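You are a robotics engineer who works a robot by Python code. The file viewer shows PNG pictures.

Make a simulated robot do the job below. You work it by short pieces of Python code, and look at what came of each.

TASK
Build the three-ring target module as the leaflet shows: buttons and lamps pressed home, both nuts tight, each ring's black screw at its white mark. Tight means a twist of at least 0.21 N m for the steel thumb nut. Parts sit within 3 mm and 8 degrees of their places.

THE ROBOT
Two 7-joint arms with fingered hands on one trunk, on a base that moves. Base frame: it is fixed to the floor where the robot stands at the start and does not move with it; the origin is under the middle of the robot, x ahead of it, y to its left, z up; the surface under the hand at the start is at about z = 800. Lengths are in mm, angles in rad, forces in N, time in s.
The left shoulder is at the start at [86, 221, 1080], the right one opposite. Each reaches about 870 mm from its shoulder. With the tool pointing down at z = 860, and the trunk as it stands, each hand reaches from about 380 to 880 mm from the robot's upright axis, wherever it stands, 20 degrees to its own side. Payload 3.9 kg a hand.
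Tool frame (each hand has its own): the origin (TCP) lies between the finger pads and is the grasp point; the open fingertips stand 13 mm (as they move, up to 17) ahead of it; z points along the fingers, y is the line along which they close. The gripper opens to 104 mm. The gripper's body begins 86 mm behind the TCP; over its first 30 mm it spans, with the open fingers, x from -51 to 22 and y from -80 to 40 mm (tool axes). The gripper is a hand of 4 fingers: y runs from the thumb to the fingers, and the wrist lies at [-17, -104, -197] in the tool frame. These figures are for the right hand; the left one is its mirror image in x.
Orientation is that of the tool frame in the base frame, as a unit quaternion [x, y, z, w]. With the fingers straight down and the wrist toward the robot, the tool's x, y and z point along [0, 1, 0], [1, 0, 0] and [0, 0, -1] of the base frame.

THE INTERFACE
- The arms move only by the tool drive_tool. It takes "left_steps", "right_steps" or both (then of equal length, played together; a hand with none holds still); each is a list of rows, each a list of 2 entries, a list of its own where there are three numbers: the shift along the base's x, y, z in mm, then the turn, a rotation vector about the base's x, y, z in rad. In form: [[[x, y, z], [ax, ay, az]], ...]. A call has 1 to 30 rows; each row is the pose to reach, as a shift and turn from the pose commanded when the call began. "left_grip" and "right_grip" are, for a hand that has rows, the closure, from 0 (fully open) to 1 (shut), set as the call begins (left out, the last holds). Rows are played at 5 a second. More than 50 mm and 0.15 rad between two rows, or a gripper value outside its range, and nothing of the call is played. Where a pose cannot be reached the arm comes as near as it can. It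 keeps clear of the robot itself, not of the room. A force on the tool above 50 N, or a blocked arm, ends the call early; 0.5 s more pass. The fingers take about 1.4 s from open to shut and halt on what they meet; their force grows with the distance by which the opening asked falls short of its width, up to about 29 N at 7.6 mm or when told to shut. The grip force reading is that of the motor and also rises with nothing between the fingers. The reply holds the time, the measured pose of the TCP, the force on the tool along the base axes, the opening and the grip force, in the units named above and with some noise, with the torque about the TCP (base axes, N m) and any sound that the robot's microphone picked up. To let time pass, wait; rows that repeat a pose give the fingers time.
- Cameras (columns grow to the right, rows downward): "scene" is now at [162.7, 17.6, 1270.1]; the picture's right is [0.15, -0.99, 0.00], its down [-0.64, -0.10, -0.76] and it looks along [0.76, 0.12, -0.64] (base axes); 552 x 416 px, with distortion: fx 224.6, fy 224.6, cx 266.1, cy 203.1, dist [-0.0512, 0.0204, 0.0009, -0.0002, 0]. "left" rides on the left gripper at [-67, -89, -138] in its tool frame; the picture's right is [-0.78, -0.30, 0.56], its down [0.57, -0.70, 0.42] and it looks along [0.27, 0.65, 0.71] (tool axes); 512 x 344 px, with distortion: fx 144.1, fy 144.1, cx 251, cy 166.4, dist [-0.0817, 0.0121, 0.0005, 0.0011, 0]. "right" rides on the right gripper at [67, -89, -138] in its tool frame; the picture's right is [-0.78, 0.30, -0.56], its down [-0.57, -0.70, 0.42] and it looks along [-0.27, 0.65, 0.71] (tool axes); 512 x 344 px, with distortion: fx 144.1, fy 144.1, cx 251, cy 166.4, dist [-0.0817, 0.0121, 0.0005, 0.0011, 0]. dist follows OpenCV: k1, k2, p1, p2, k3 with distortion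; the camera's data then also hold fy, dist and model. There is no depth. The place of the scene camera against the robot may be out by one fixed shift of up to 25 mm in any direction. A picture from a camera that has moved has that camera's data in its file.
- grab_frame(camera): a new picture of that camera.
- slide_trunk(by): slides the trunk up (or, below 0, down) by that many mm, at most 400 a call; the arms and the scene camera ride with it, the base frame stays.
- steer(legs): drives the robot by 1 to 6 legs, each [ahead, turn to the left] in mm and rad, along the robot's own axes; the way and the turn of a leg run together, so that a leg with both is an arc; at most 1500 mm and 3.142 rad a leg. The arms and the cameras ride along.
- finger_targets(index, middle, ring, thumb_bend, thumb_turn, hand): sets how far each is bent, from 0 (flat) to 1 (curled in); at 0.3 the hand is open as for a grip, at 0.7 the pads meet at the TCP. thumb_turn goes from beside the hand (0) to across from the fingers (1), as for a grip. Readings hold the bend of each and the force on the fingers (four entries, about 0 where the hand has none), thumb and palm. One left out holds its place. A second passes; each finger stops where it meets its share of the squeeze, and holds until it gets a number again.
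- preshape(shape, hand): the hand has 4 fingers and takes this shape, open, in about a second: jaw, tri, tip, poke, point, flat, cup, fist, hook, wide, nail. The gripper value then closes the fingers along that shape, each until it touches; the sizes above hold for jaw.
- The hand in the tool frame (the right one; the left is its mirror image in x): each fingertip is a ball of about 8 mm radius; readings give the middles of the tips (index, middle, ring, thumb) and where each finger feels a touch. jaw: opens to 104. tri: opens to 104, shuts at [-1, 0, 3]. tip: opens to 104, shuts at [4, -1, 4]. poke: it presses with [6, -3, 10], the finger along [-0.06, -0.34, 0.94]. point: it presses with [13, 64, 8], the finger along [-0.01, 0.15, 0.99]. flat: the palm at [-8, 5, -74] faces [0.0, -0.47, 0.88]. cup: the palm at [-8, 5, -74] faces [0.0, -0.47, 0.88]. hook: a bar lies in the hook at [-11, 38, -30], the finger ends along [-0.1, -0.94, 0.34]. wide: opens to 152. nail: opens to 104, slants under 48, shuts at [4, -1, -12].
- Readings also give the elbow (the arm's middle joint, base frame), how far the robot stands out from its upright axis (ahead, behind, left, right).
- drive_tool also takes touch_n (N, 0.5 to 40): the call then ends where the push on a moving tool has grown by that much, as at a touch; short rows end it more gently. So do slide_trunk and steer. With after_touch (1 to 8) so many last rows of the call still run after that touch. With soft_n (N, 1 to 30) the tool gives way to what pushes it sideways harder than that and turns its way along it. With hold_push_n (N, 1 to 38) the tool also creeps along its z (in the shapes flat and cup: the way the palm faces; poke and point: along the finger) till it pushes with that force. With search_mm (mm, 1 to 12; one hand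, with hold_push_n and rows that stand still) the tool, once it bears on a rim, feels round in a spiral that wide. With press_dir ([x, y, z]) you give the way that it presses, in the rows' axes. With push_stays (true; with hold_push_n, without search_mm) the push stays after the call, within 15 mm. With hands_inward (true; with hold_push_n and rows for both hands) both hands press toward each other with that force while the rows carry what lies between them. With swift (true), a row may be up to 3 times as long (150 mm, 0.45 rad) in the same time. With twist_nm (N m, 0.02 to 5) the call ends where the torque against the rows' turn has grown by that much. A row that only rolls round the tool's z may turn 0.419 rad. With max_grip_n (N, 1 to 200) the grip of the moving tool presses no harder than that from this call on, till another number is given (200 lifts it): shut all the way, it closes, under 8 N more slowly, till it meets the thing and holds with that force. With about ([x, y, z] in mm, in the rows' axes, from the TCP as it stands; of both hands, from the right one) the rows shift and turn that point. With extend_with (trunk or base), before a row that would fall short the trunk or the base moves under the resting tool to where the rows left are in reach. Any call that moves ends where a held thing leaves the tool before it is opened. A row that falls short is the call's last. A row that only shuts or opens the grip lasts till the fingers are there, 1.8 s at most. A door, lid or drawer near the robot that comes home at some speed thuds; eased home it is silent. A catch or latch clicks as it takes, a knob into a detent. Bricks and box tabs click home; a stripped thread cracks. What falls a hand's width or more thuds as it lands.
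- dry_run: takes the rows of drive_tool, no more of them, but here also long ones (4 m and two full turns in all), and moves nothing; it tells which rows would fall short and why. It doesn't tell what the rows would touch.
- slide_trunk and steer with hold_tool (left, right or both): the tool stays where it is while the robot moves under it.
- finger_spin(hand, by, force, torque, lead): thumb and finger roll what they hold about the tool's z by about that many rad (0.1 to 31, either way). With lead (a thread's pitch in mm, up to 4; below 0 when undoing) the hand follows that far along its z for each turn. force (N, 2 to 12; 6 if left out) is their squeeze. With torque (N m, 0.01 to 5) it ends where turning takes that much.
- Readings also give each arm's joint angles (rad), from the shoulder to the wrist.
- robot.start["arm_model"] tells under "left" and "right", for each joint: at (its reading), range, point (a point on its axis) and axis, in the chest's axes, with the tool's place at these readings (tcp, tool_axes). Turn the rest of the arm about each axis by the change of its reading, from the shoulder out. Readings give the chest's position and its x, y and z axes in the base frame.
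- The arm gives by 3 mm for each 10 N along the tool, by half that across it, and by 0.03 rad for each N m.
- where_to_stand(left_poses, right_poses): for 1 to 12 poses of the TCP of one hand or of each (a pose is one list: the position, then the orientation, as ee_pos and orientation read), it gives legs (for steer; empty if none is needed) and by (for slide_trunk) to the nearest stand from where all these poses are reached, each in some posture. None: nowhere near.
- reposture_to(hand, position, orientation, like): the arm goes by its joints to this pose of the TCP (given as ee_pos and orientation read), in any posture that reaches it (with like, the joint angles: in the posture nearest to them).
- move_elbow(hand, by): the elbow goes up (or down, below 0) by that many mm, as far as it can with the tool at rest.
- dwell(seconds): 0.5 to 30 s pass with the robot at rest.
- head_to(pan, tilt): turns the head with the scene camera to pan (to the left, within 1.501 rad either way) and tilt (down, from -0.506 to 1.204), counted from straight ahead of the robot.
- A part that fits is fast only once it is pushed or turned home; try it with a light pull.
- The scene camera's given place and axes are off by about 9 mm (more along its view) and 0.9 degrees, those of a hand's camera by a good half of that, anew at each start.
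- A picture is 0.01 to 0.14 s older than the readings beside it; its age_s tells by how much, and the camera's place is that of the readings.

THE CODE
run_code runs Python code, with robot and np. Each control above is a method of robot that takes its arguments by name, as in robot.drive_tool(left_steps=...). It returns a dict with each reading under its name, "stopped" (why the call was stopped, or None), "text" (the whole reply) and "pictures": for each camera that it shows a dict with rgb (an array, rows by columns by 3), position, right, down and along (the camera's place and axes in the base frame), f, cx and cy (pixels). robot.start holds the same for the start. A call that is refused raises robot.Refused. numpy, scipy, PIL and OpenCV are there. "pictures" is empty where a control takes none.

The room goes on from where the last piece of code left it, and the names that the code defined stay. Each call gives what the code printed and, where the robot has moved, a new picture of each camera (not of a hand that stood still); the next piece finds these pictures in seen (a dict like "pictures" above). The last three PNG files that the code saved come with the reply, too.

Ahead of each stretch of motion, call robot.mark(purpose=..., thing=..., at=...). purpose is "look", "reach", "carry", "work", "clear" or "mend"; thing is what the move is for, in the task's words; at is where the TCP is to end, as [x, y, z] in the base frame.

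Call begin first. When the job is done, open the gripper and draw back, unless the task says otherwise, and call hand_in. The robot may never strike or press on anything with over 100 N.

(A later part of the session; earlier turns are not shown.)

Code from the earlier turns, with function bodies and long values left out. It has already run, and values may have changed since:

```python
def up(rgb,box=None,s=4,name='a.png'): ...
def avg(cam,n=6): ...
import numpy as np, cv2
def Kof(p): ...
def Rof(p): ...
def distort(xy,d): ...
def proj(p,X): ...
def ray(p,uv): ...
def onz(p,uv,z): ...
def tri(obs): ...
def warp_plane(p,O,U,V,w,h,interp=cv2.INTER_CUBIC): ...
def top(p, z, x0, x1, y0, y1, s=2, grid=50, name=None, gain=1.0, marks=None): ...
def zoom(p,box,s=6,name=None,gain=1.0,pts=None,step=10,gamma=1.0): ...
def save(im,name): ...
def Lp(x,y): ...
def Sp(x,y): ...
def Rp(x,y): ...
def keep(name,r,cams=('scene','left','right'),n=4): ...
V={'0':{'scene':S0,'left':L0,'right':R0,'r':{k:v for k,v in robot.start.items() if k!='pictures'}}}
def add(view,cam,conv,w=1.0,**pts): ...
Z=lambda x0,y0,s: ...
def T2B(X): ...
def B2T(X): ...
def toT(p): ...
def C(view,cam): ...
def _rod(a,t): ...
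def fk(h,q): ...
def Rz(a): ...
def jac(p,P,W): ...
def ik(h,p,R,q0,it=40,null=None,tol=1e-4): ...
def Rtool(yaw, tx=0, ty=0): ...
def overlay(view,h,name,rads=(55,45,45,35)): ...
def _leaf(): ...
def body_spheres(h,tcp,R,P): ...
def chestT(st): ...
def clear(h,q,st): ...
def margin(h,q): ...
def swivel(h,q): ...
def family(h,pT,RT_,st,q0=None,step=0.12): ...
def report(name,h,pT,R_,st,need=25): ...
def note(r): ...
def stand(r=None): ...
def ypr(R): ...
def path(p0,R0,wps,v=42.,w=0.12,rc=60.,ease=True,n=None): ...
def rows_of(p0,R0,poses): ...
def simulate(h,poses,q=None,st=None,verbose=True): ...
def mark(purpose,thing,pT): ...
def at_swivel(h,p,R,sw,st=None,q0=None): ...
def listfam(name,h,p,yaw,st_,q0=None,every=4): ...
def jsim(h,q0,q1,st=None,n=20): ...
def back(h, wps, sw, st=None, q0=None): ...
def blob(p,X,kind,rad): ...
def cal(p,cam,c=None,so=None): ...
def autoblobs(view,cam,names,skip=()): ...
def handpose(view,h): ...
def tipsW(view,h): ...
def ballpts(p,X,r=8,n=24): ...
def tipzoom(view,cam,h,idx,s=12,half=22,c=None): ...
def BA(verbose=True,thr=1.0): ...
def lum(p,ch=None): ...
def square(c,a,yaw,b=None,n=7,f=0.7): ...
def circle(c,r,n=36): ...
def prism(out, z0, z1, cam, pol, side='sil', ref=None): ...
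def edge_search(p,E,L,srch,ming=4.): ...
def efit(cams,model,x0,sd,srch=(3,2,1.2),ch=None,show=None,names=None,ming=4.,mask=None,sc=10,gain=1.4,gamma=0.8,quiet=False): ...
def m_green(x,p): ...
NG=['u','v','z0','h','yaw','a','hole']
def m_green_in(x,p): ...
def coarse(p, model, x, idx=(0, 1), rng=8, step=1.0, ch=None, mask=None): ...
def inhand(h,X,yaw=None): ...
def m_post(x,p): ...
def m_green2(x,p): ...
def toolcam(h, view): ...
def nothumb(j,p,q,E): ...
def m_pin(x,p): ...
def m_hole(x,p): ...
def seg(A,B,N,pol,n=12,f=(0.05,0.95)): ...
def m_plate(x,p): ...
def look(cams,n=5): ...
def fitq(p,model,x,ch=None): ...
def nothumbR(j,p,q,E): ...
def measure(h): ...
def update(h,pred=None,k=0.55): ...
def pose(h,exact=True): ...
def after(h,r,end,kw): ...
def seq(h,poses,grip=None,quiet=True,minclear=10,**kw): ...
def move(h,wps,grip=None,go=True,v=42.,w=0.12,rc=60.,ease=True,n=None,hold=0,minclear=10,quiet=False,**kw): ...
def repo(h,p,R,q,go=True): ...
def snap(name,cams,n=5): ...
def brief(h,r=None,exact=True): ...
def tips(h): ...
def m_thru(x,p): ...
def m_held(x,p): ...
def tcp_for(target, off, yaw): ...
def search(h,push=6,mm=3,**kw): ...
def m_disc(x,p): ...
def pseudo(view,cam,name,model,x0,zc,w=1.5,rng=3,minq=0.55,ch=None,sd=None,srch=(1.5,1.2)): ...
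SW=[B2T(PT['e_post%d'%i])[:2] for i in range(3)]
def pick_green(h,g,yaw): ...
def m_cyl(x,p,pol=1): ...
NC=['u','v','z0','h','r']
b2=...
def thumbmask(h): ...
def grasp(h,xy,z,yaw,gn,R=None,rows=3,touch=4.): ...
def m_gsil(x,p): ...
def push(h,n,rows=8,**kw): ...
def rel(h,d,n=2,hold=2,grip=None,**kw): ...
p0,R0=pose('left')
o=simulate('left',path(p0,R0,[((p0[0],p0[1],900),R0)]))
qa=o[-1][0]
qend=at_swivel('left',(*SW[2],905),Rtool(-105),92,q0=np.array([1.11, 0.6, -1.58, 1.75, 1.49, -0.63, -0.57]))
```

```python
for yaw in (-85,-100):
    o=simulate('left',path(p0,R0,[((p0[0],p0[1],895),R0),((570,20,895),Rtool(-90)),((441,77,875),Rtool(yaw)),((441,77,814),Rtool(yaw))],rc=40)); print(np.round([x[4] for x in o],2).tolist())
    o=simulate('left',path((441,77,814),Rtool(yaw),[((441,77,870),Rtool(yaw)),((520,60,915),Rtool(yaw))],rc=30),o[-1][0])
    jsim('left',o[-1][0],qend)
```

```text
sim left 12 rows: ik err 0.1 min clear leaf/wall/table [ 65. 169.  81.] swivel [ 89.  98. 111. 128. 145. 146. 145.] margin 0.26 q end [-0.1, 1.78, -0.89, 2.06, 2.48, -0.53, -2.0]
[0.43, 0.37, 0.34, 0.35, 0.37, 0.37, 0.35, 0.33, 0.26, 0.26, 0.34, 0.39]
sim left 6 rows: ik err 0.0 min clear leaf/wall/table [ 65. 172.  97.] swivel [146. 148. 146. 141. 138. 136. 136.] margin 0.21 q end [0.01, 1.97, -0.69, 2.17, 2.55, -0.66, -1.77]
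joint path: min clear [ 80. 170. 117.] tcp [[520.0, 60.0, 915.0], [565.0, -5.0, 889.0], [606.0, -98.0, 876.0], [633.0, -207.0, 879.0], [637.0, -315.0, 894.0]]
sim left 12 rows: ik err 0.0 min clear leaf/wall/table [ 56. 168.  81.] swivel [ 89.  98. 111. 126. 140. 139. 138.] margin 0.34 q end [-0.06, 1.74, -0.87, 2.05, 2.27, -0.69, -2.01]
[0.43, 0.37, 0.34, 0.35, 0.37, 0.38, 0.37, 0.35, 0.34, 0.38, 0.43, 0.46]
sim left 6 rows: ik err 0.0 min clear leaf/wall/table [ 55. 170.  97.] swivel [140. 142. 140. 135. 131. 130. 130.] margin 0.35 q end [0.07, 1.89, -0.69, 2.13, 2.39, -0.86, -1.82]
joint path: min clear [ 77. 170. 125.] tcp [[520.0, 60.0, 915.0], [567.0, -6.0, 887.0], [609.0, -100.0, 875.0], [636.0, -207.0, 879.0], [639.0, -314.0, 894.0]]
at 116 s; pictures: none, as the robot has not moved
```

```python
mark('clear','black button',(630,-137,895))
r=rel('left',(0,0,-2),n=1,hold=2,grip=0.33)
mark('reach','black button',(*b2[:2],814))
p0,R0=pose('left')
r=move('left',[((p0[0],p0[1],895),R0),((570,20,895),Rtool(-90)),((*b2[:2],880),Rtool(-92)),((*b2[:2],840),Rtool(-92))],rc=40)
k=look(['left','scene']); p=C(k,'left')
x=coarse(p,m_cyl,[*b2[:2],800.3,11.2,27],rng=4); b=efit([p],m_cyl,x,[4,4,.1,.1,.2],srch=(1.5,1.2),names=NC,show='a.png',mask=thumbmask('left'))
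print(fitq(p,m_cyl,b))
efit([C(k,'scene'),C(k,'left')],m_cyl,[*SW[0],836,11.2,27],[2,2,4,.1,.1],names=NC,show='b.png')
```

```text
L t 116.7 [ 631.2 -137.1  849.4] ypr [-89.8  -0.1  -0.1] F [-1.   0.3 -0.3] M [0.01, -0.01, 0.01] gap 67.5 gf 0.1 [0.1, 0.0, 0.0, 0.0, 0.0, 0.1] sw 88 q6 -0.79 mg 0.47
sim left 12 rows: ik err 0.0 min clear leaf/wall/table [ 58. 170. 107.] swivel [ 89.  97. 110. 124. 141. 145. 144.] margin 0.32 q end [-0.08, 1.86, -0.86, 2.11, 2.46, -0.61, -2.03]
L t 119.6 [440.6  77.7 840.9] ypr [-92.   -0.1  -0.1] F [ 0.6 -0.   0. ] M [-0.01, 0.0, 0.0] gap 71.6 gf 0.0 [0.1, 0.0, 0.0, 0.0, 0.1, 0.1] sw 145 q6 -0.62 mg 0.39
fit u=442.0(0.2), v=76.6(0.3), z0=800.3(0.1), h=11.2(0.1), r=27.0(0.2) | n,mad [(15, 0.03)]
0.8
fit u=627.3(1.3), v=-135.2(0.6), z0=835.0(2.6), h=11.2(0.1), r=27.0(0.1) | n,mad [(36, 0.08), (0, 0)]
at 120 s; pictures: scene, left, a.png, b.png
```

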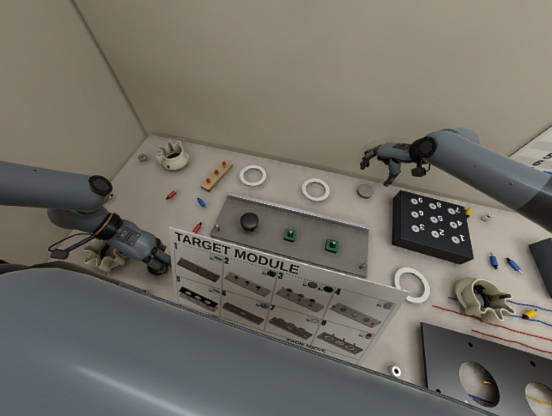

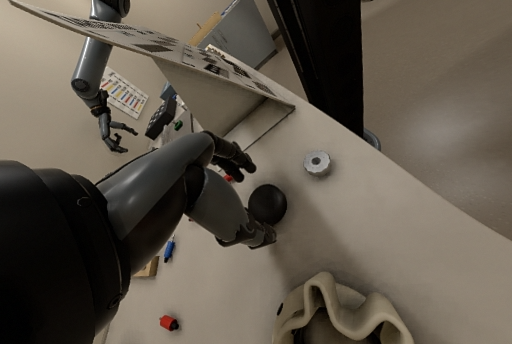

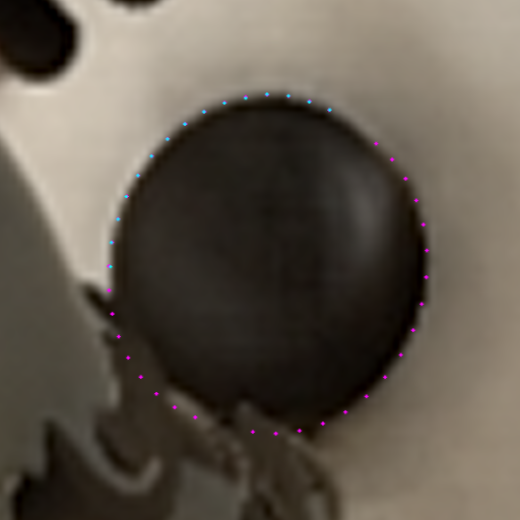

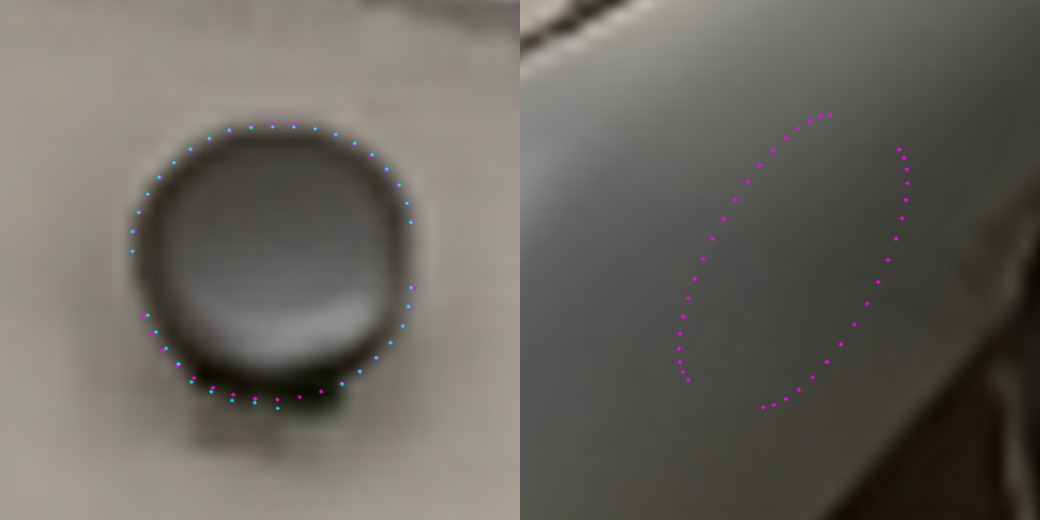

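```python
r=grasp('left',(441.7,76.9),813.3,-92,24)
zg=pose('left')[0][2]-800.4
mark('carry','black button',(*SW[2],849))
p0,R0=pose('left')
r=move('left',[((p0[0],p0[1],875),R0),((520,60,935),R0)],rc=30)
k=look(['left'])
xb=efit([toolcam('left',k)],m_cyl,[-2,-1,-zg,11.2,27],[4,4,.1,.1,.1],names=NC,show='a.png',mask=thumbmask('left'))
P_=tcp_for(SW[2],xb,-105)
qend=at_swivel('left',(*P_,912),Rtool(-105),92,q0=qend)
r=repo('left',(*P_,912),Rtool(-105),qend)
k=look(['left','scene','right']); p=C(k,'left')
x=efit([p],m_gsil,[*SW[2],811.8,12,0,34.4],[4,4,.1,.1,2,.1],srch=(2,1.5),names=NG,show='b.png')
x=efit([p],m_gsil,[*SW[1],811.8,12,0,34.4],[4,4,.1,.1,2,.1],srch=(2,1.5),names=NG)
xb=efit([toolcam('left',k)],m_cyl,xb,[4,4,.1,.1,.1],names=NC,mask=thumbmask('left'))
```

```text
L t 121.5 [441.7  76.8 812.8] ypr [-92.   -0.1  -0.1] F [1.1 0.8 1.6] M [-0.1, -0.04, 0.01] gap 71.2 gf 0.1 [0.0, 2.0, 0.1, 0.0, 0.0, 0.1] sw 141 q6 -0.61 mg 0.47
   > left_touch: [-, [11.7, 41.0, 13.0], -, -]
L t 122.8 [441.5  76.4 812.6] ypr [-92.1  -0.1  -0.1] F [-0.1  0.6  1.5] M [-0.04, -0.04, 0.0] gap 49.5 gf 17.2 [0.2, 2.6, 0.0, 0.0, 1.6, 0.1] sw 141 q6 -0.61 mg 0.46
   > left_touch: [[-6.6, 22.8, 4.2], [10.3, 23.6, 8.7], -, [-0.7, -32.3, 5.3]]
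tips [[-8.3, 31.1, 4.2], [10.9, 27.6, 4.2], [29.5, -7.0, -53.7], [0.8, -38.0, 2.5]]
sim left 6 rows: ik err 0.0 min clear leaf/wall/table [ 57. 171.  97.] swivel [143. 146. 144. 140. 137. 135. 135.] margin 0.27 q end [0.02, 2.0, -0.65, 2.17, 2.55, -0.77, -1.82]
L t 124.5 [521.   59.9 935. ] ypr [-92.   -0.   -0.1] F [-0.1  0.2  0.4] M [0.02, 0.01, 0.01] gap 40.6 gf 24.0 [12.0, 12.6, 0.0, 0.1, 23.7, 0.0] sw 135 q6 -0.77 mg 0.31
   > left_touch: [[-8.2, 23.3, 4.5], [10.4, 22.9, 4.3], -, [1.0, -28.7, 2.5]]
fit u=-1.2(0.2), v=0.4(0.2), z0=-12.2(0.1), h=11.2(0.1), r=27.0(0.1) | n,mad [(17, 0.08)]
joint path: min clear [ 74. 171. 133.] tcp [[521.0, 60.0, 936.0], [567.0, 0.0, 907.0], [609.0, -91.0, 890.0], [636.0, -201.0, 890.0], [639.0, -312.0, 902.0]]
L t 127.4 [ 626.3 -387.   911.9] ypr [-105.1   -0.1   -0. ] F [ 0.1 -0.1  0.1] M [0.03, -0.0, 0.01] gap 39.2 gf 23.9 [11.4, 12.7, 0.0, 0.0, 22.8, 0.1] sw 89 q6 -0.73 mg 0.62
   > left_touch: [[-8.4, 22.8, 4.1], [9.0, 21.5, 3.5], -, [-0.2, -29.8, 2.5]]
fit u=627.6(0.3), v=-385.8(0.3), z0=811.8(0.1), h=12.0(0.1), yaw=-0.4(1.1), a=34.4(0.1) | n,mad [(20, 0.09)]
fit u=627.9(0.2), v=-259.9(0.1), z0=811.8(0.1), h=12.0(0.1), yaw=-0.5(0.7), a=34.5(0.2) | n,mad [(22, 0.22)]
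fit u=-2.3(0.3), v=0.0(0.2), z0=-12.2(0.1), h=11.2(0.1), r=27.0(0.1) | n,mad [(11, 0.16)]
at 127 s; pictures: scene, left, a.png, b.png
```

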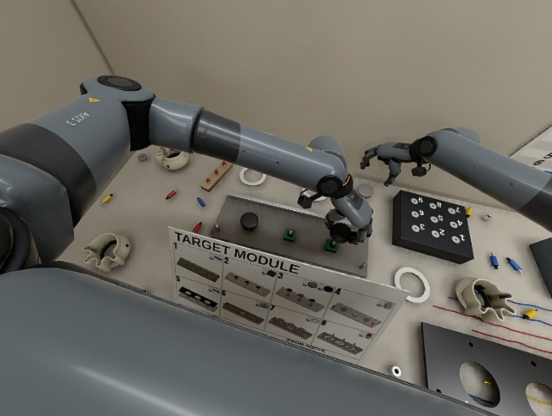

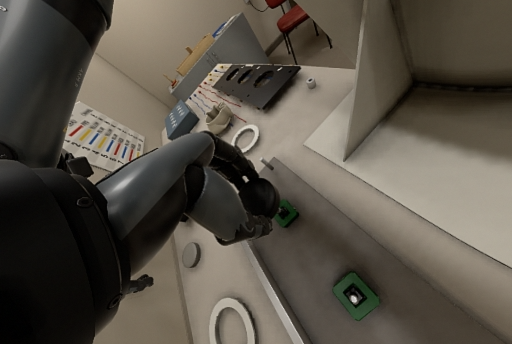

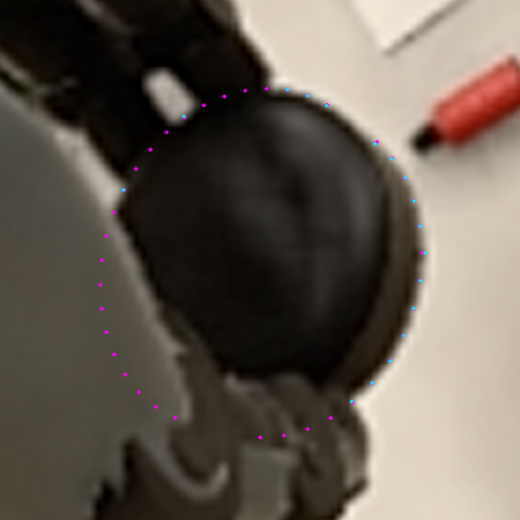

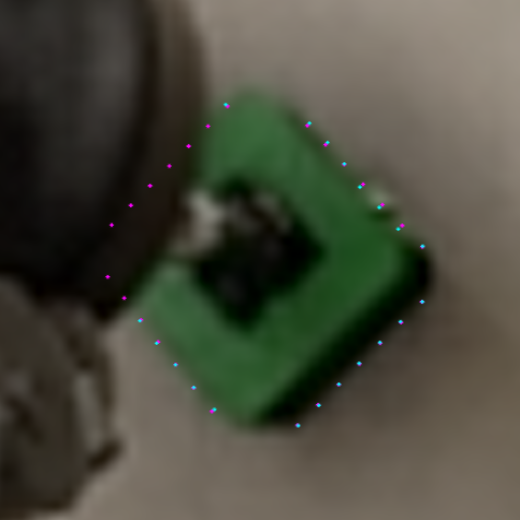

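```python
def grasp(h,xy,z,yaw,gn,R=None,rows=3,touch=4.):
    R=Rtool(yaw) if R is None else R
    r=move(h,[((*xy[:2],z),R)],v=6,quiet=True,touch_n=touch)
    p0,R0=pose(h)
    if r['stopped'] or r[h+'_ft_force'][2]>1.2: p0=p0+[0,0,0.8]
    r=seq(h,[(p0,R0)]*rows,grip=1.0,max_grip_n=gn)
    for i in range(3):
        if r[h+'_finger forces'][4]>0.7*min(gn,28): break
        r=note(robot.dwell(seconds=0.5)); update(h,pose(h)); brief(h)
    print('tips',tips(h)); return r
P_=tcp_for((627.3,-385.6),xb,-105); print(P_)
r=seq('left',[((*P_,z),Rtool(-105)) for z in (907,902,897,892,887,882,877,872,867,862,859,857,855.5,854,852.5,851,849.5,848,846.5,845,843.5,842)],touch_n=3.0)
print('bottom z',pose('left')[0][2]-zg)
```

```text
[ 626.7 -387.8]
L t 131.2 [ 626.  -388.6  854.4] ypr [-105.1   -0.     0.2] F [-1.7 -2.2 -1.1] M [-0.03, 0.03, 0.01] gap 38.4 gf 24.3 [12.6, 11.6, 0.0, 0.0, 21.1, 0.1] sw 87 q6 -0.67 mg 0.75
   > left_touch: [[-8.1, 23.8, 3.8], [9.5, 21.3, 2.9], -, [0.4, -30.1, 3.4]]
   > stopped in row 16 (left hand): the force on the tool changed by as much as was asked; the commanded pose now lies on the row's line, as far along as the tool got
bottom z 842.1539994953595
at 131 s; pictures: scene, left
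```

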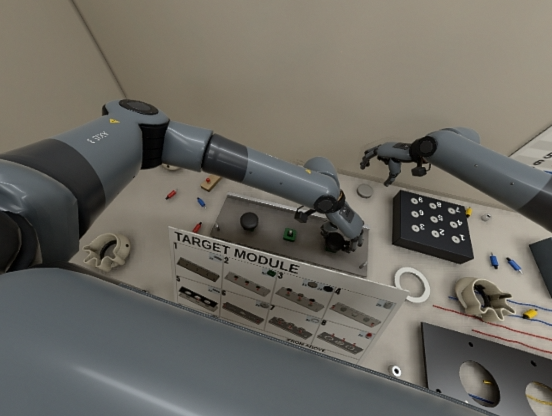

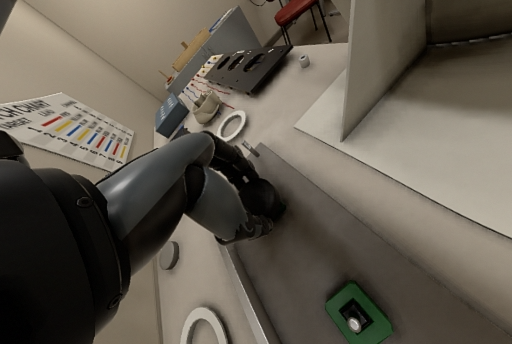

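```python
mark('work','black button',(*SW[2],848))
r=search('left',8,3); print('bottom z',pose('left')[0][2]-zg)
```

```text
L t 133.2 [ 626.  -389.   846.5] ypr [-105.2    0.3   -0.4] F [-1.8  0.4  2.4] M [0.01, 0.02, -0.02] gap 38.4 gf 24.0 [13.2, 11.7, 0.0, 0.0, 23.0, 0.1] sw 87 q6 -0.68 mg 0.78
   > left_touch: [[-8.6, 21.4, 4.0], [9.1, 20.7, 2.7], -, [-0.1, -31.5, 3.3]]
   > the left tool went since the first touch: [0.0, -0.5, -0.1]
   > heard: snap
   > stopped in row 5 (left hand): it sank and bears again, or is held from two sides; the commanded pose is now the measured one
bottom z 834.3094679410551
at 133 s; pictures: scene, left
```

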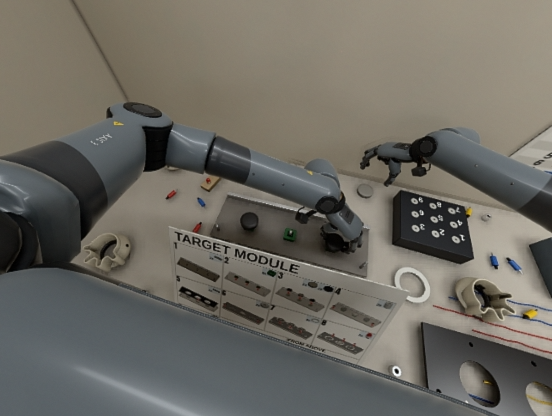

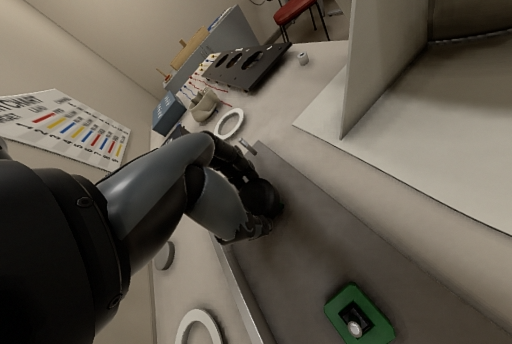

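```python
r=rel('left',(0,0,3.2),n=2,hold=2)
p0,R0=pose('left')
for wps in ([((p0[0],p0[1],905),R0),((640,-100,925),Rtool(-90)),((640,60,930),Rtool(-75))],):
    o=simulate('left',path(p0,R0,wps,rc=40))
```

```text
L t 134.0 [ 626.2 -388.8  846.7] ypr [-105.2    0.4   -0.4] F [-0.8 -0.2 -2.2] M [-0.06, 0.01, -0.03] gap 38.4 gf 24.0 [12.8, 11.5, 0.0, 0.1, 22.4, 0.1] sw 87 q6 -0.68 mg 0.77
   > left_touch: [[-8.3, 22.2, 4.0], [9.1, 20.5, 3.1], -, [0.7, -29.9, 3.6]]
sim left 14 rows: ik err 0.0 min clear leaf/wall/table [ 81. 178. 134.] swivel [ 87.  90.  95. 101. 108. 116. 122. 123.] margin 0.35 q end [0.78, 1.75, -1.28, 1.95, 2.37, -0.73, -1.4]
at 134 s; pictures: scene
```

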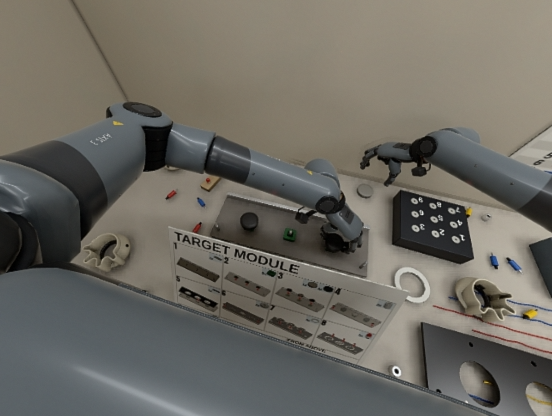

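```python
mark('clear','black button',(630,130,930))
r=rel('left',(0,0,-1),n=1,hold=2,grip=0.33)
p0,R0=pose('left')
r=move('left',[((p0[0],p0[1],905),R0),((640,-100,925),Rtool(-90)),((630,130,930),Rtool(-70))],rc=40,v=45)
mark('reach','grey button',(864,-477,814))
r=move('right',[((863.8,-477.2,840),Rtool(55))],grip=0.36,v=30)
k=look(['right','scene','left']); p=C(k,'right')
x=coarse(p,m_cyl,[863.6,-477.6,800,12.9,27],rng=4); b=efit([p],m_cyl,x,[4,4,.1,.1,.2],srch=(1.5,1.2),names=NC,show='a.png',ming=2)
for i in (0,2): efit([C(k,'scene'),C(k,'left')],m_cyl,[*SW[i],836,11.2,27],[2,2,4,.1,.1],names=NC,show='b.png' if i else 'c.png')
```

```text
L t 135.1 [ 626.7 -389.2  848.5] ypr [-105.2    0.3   -0.4] F [-0.2 -0.6 -0.8] M [0.02, -0.02, -0.01] gap 65.3 gf 0.1 [0.0, 0.0, 0.1, 0.1, 0.0, 0.0] sw 87 q6 -0.68 mg 0.77
sim left 15 rows: ik err 0.0 min clear leaf/wall/table [ 80. 158. 137.] swivel [ 87.  90.  96. 103. 110. 118. 125. 129. 129.] margin 0.32 q end [0.72, 1.81, -1.28, 1.8, 2.54, -0.8, -1.58]
L t 138.6 [629.9 131.  929.8] ypr [-70.1   0.1   0. ] F [ 0.6 -0.   0.7] M [-0.0, -0.03, 0.0] gap 70.3 gf 0.1 [0.1, 0.1, 0.0, 0.1, 0.0, 0.1] sw 128 q6 -0.81 mg 0.34
sim right 4 rows: ik err 0.0 min clear leaf/wall/table [158.  -2. 106.] swivel [87. 87. 86. 86. 86.] margin 1.14 q end [0.89, 0.76, -1.14, 1.19, 1.61, -0.69, -0.63]
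R t 140.1 [ 864.3 -476.4  839.7] ypr [55.1 -0.1  0.1] F [-0.3 -0.2 -0.1] M [0.02, 0.0, 0.0] gap 66.2 gf 0.1 [0.0, 0.1, 0.0, 0.0, 0.0, 0.0] sw 85 q6 -0.70 mg 1.14
fit u=863.5(0.2), v=-477.5(0.2), z0=800.0(0.1), h=12.9(0.1), r=26.7(0.2) | n,mad [(31, 0.1)]
fit u=627.0(0.3), v=-135.7(0.2), z0=837.8(0.3), h=11.2(0.1), r=27.0(0.1) | n,mad [(36, 0.17), (30, 0.19)]
fit u=625.4(0.3), v=-384.4(0.3), z0=838.3(0.3), h=11.2(0.1), r=26.9(0.1) | n,mad [(36, 0.15), (34, 0.22)]
at 140 s; pictures: scene, right, left, a.png, c.png, b.png
```

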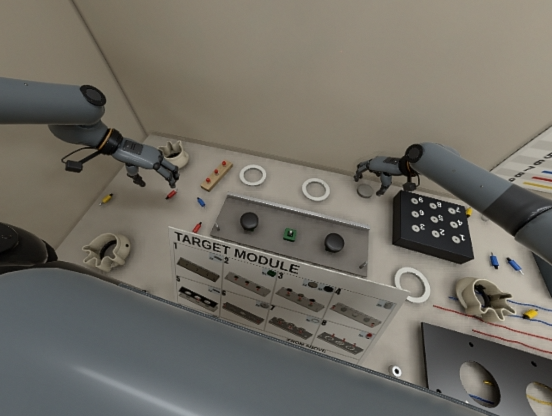

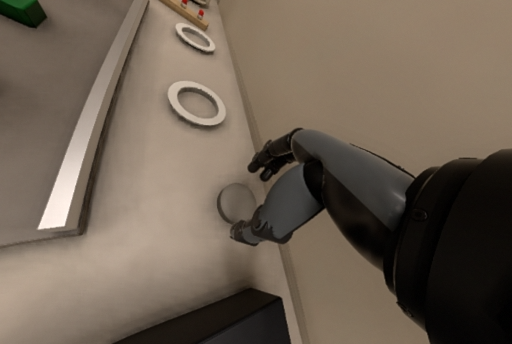

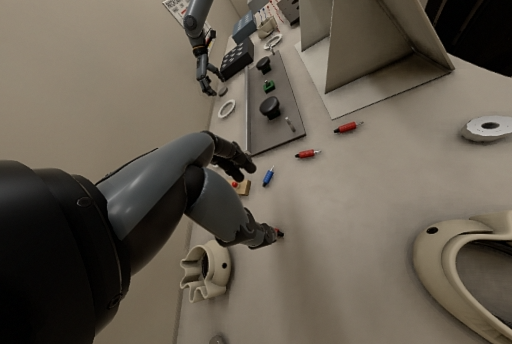

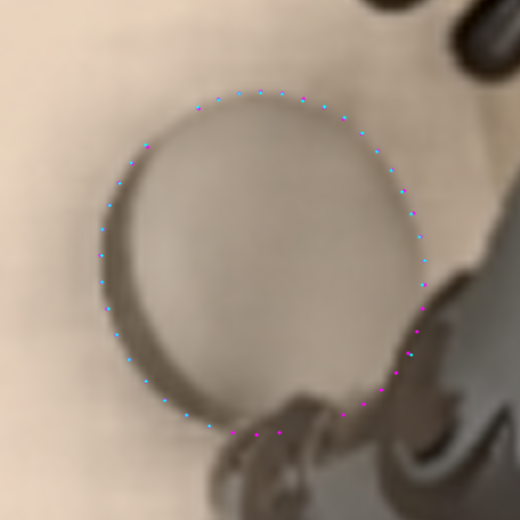

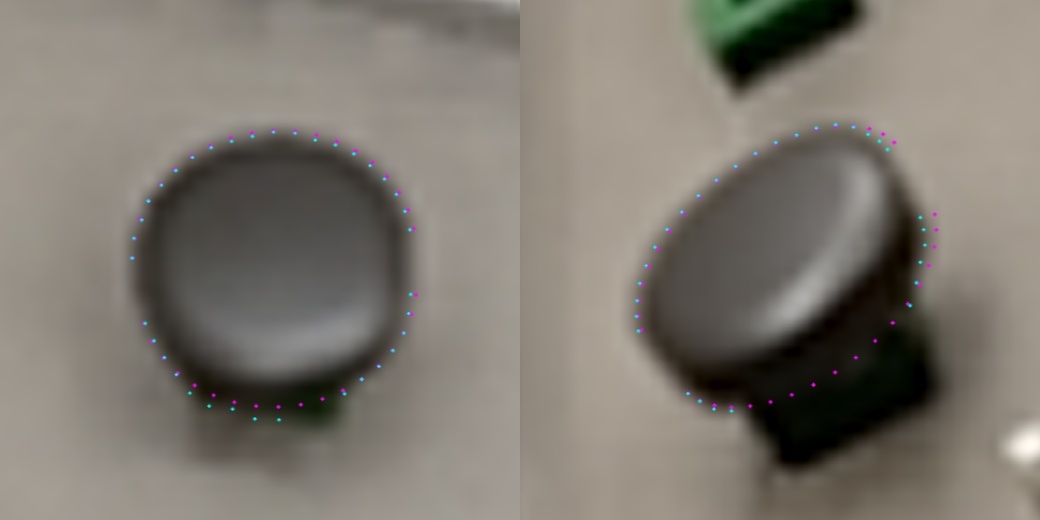

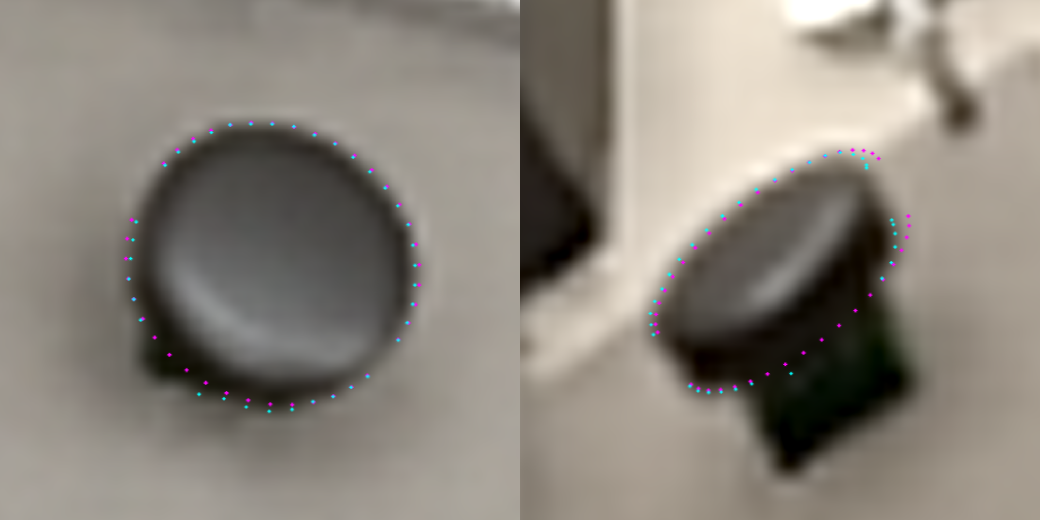

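```python
r=grasp('right',b,813.5,55,24)
zg=pose('right')[0][2]-800.4
k=look(['right'])
def m_cyl0(x,p): return m_cyl(x,p,0)
xb=efit([toolcam('right',k)],m_cyl,[-2,0,-zg,12.9,27],[4,4,.1,.1,.1],names=NC,show='a.png',ming=2,mask=thumbmask('right'))
mark('carry','grey button',(*SW[1],849))
p0,R0=pose('right'); P_=tcp_for(SW[1],xb,90)
r=move('right',[((p0[0],p0[1],900),R0),((*P_,910),Rtool(90)),((*P_,902),Rtool(90))],v=42,rc=35)
k=look(['right','scene','left']); p=C(k,'right')
x=efit([p],m_gsil,[*SW[1],811.8,12,0,34.4],[4,4,.1,.1,2,.1],srch=(2,1.5),names=NG,show='b.png',ming=2.5)
xb2=efit([toolcam('right',k)],m_cyl0,xb,[4,4,.1,.1,.1],names=NC,show='c.png',ming=2,srch=(1.5,1.2))
```

```text
R t 141.7 [ 863.6 -477.6  814. ] ypr [55. -0. -0.] F [-0.7  0.6  0. ] M [-0.03, 0.02, -0.01] gap 66.2 gf 0.0 [0.0, 0.0, 0.0, 0.1, 0.0, 0.0] sw 84 q6 -0.68 mg 1.05
R t 143.4 [ 863.5 -477.8  814.4] ypr [54.9 -0.  -0.1] F [1.2 0.1 0.6] M [0.02, -0.01, 0.01] gap 42.1 gf 24.5 [12.2, 11.9, 0.1, 0.0, 23.4, 0.0] sw 84 q6 -0.68 mg 1.05
   > right_touch: [[7.7, 25.9, 4.6], [-9.6, 24.6, 3.6], -, [0.7, -27.0, 3.5]]
tips [[10.4, 30.3, 4.4], [-10.6, 29.5, 3.7], [-29.6, -7.5, -59.4], [0.3, -32.3, 3.7]]
fit u=-0.1(0.2), v=-0.1(0.2), z0=-14.0(0.1), h=12.9(0.1), r=27.0(0.1) | n,mad [(15, 0.06)]
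sim right 12 rows: ik err 0.0 min clear leaf/wall/table [ 69.  -0. 101.] swivel [84. 86. 86. 84. 81. 78. 77.] margin 0.47 q end [0.88, 0.8, -1.33, 2.03, 1.19, -0.8, -0.26]
R t 146.3 [ 628.  -259.9  902.5] ypr [89.9 -0.2 -0.1] F [-1.2 -0.3  0.2] M [0.0, 0.0, -0.01] gap 41.6 gf 23.8 [11.9, 12.0, 0.0, 0.0, 23.4, 0.0] sw 78 q6 -0.78 mg 0.48
   > right_touch: [[7.9, 26.8, 4.6], [-10.1, 24.6, 3.3], -, [-0.2, -27.5, 4.5]]
fit u=626.4(0.3), v=-259.7(0.2), z0=811.8(0.1), h=12.0(0.1), yaw=-0.1(1.0), a=34.4(0.1) | n,mad [(23, 0.06)]
fit u=-1.2(0.3), v=-0.2(0.3), z0=-14.0(0.1), h=12.9(0.1), r=26.9(0.1) | n,mad [(30, 0.18)]
at 146 s; pictures: scene, right, a.png, b.png, c.png
```

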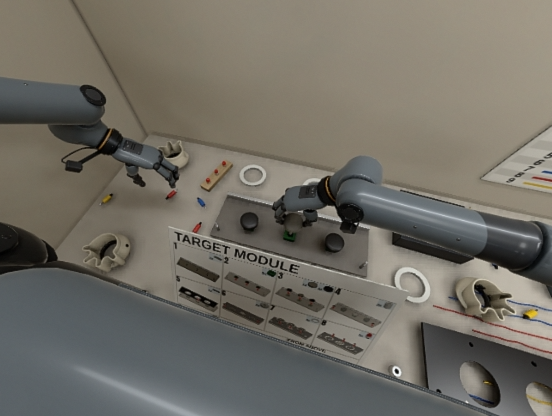

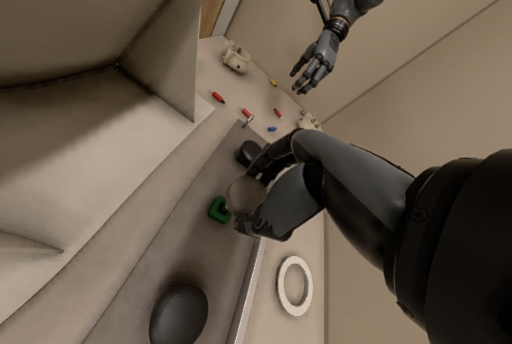

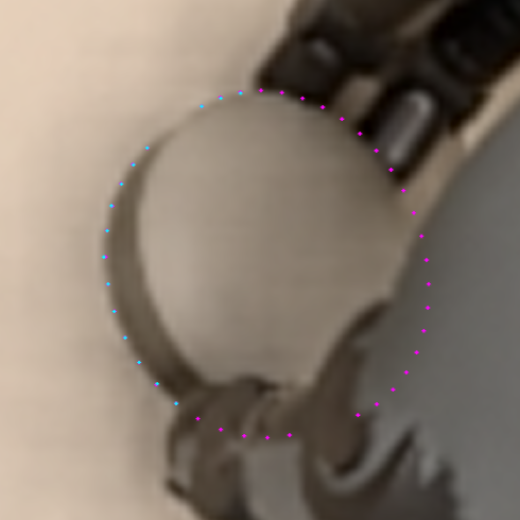

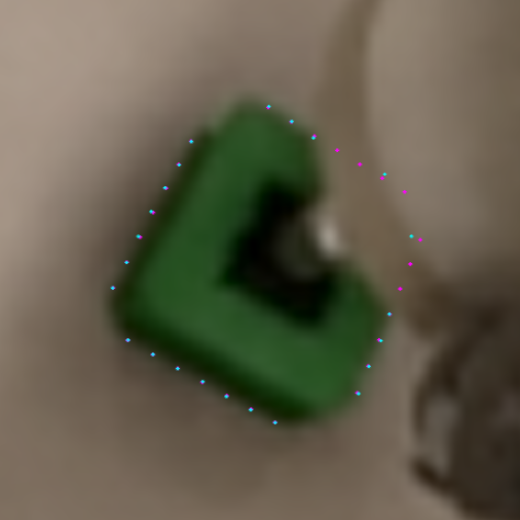

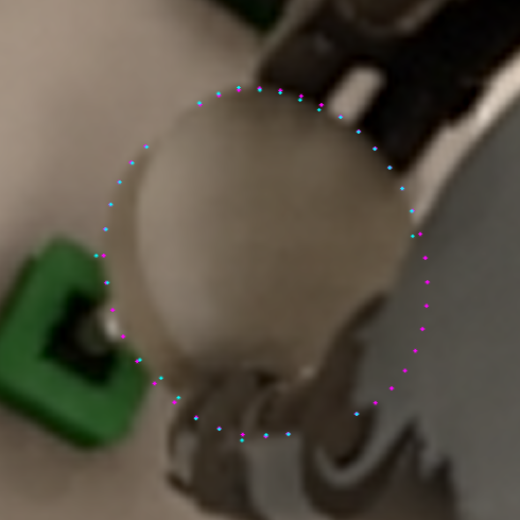

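```python
P_=tcp_for((627.2,-259.5),(-0.5,-0.15),90); print(P_)
r=seq('right',[((*P_,z),Rtool(90)) for z in (897,892,887,882,877,872,867,863,860,858,856.5,855,853.5,852,850.5,849,847.5,846,844.5,843)],touch_n=4.0)
print('bottom z',pose('right')[0][2]-zg)
mark('work','grey button',(*SW[1],849))
if 'snap' not in r['text']:
    r=search('right',8,3); print('bottom z',pose('right')[0][2]-zg)
```

```text
[ 627.1 -259. ]
R t 150.1 [ 627.1 -259.2  850. ] ypr [89.9  0.2 -0.2] F [-0.1 -1.4 -1. ] M [-0.01, 0.07, 0.02] gap 41.1 gf 24.3 [12.0, 11.7, 0.0, 0.1, 24.5, 0.0] sw 77 q6 -0.72 mg 0.60
   > right_touch: [[8.0, 24.8, 4.8], [-9.8, 24.5, 4.7], -, [0.0, -28.3, 4.8]]
   > heard: snap
   > stopped in row 16 (right hand): the force on the tool changed by as much as was asked; the commanded pose now lies on the row's line, as far along as the tool got
bottom z 835.9528125504527
at 150 s; pictures: scene, right
```

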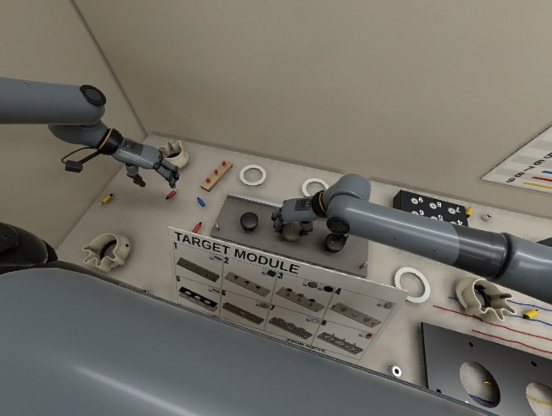

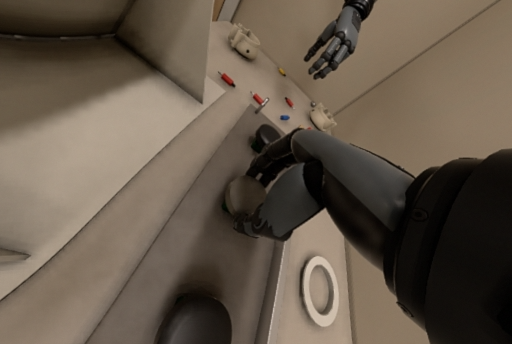

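```python
p0,R0=pose('right')
r=seq('right',[(p0+[0,0,dz],R0) for dz in (-2,-4.5,-6,-6,-3,0,1.3,1.3,1.3)])
def m_tube(x,p):
    u,v,z0,hh,r,ri=x
    return np.vstack([prism(circle((u,v),r,24),z0,z0+hh,p,0),prism(circle((u,v),ri,12),0,z0+hh,p,1,'top')])
NT=['u','v','z0','h','r','ri']
print([(kk,[c for c in vv if c!='r']) for kk,vv in list(V.items())[-14:]])
s1=efit([C(*k) for k in (('0','scene'),('5','scene'),('3','right'),('0','right'),('4','right'),('1','scene'))],m_tube,[364,-559.4,800.5,20,10,4.5],[3,3,.5,3,2,1],names=NT,show='a.png',srch=(2,1.5,1.2),ming=3)
s2=efit([C(*k) for k in (('21','right'),('5','scene'),('3','right'))],m_tube,[863,-868.4,800.5,20,10,4.5],[3,3,.5,.5,.5,.5],names=NT,show='b.png',srch=(2,1.5,1.2),ming=3)
```

```text
R t 152.0 [ 627.1 -259.   850.7] ypr [89.9  0.2 -0.2] F [-0.6  0.4 -4.8] M [0.06, 0.04, -0.02] gap 40.7 gf 24.6 [11.8, 10.7, 0.1, 0.0, 22.0, 0.1] sw 76 q6 -0.72 mg 0.60
   > right_touch: [[8.5, 25.7, 5.5], [-10.1, 24.0, 3.1], -, [0.3, -27.4, 3.3]]
[('22', ['right']), ('23', ['right', 'scene']), ('24', ['right']), ('25', ['right']), ('26', ['left', 'scene']), ('27', ['left']), ('28', ['left', 'scene']), ('29', ['left', 'right']), ('30', ['left', 'scene']), ('31', ['left']), ('32', ['left', 'scene', 'right']), ('33', ['right', 'scene', 'left']), ('34', ['right']), ('35', ['right', 'scene', 'left'])]
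fit u=364.8(0.1), v=-560.6(0.2), z0=797.5(0.5), h=20.7(0.6), r=8.6(0.2), ri=4.2(0.2) | n,mad [(34, 0.24), (27, 0.29), (27, 0.53), (25, 0.34), (27, 0.25), (29, 0.12)]
fit u=864.8(0.5), v=-873.1(0.7), z0=795.2(1.0), h=23.8(0.6), r=4.6(0.2), ri=4.3(0.2) | n,mad [(33, 0.11), (36, 0.09), (24, 0.12)]
at 152 s; pictures: scene, a.png, b.png
```

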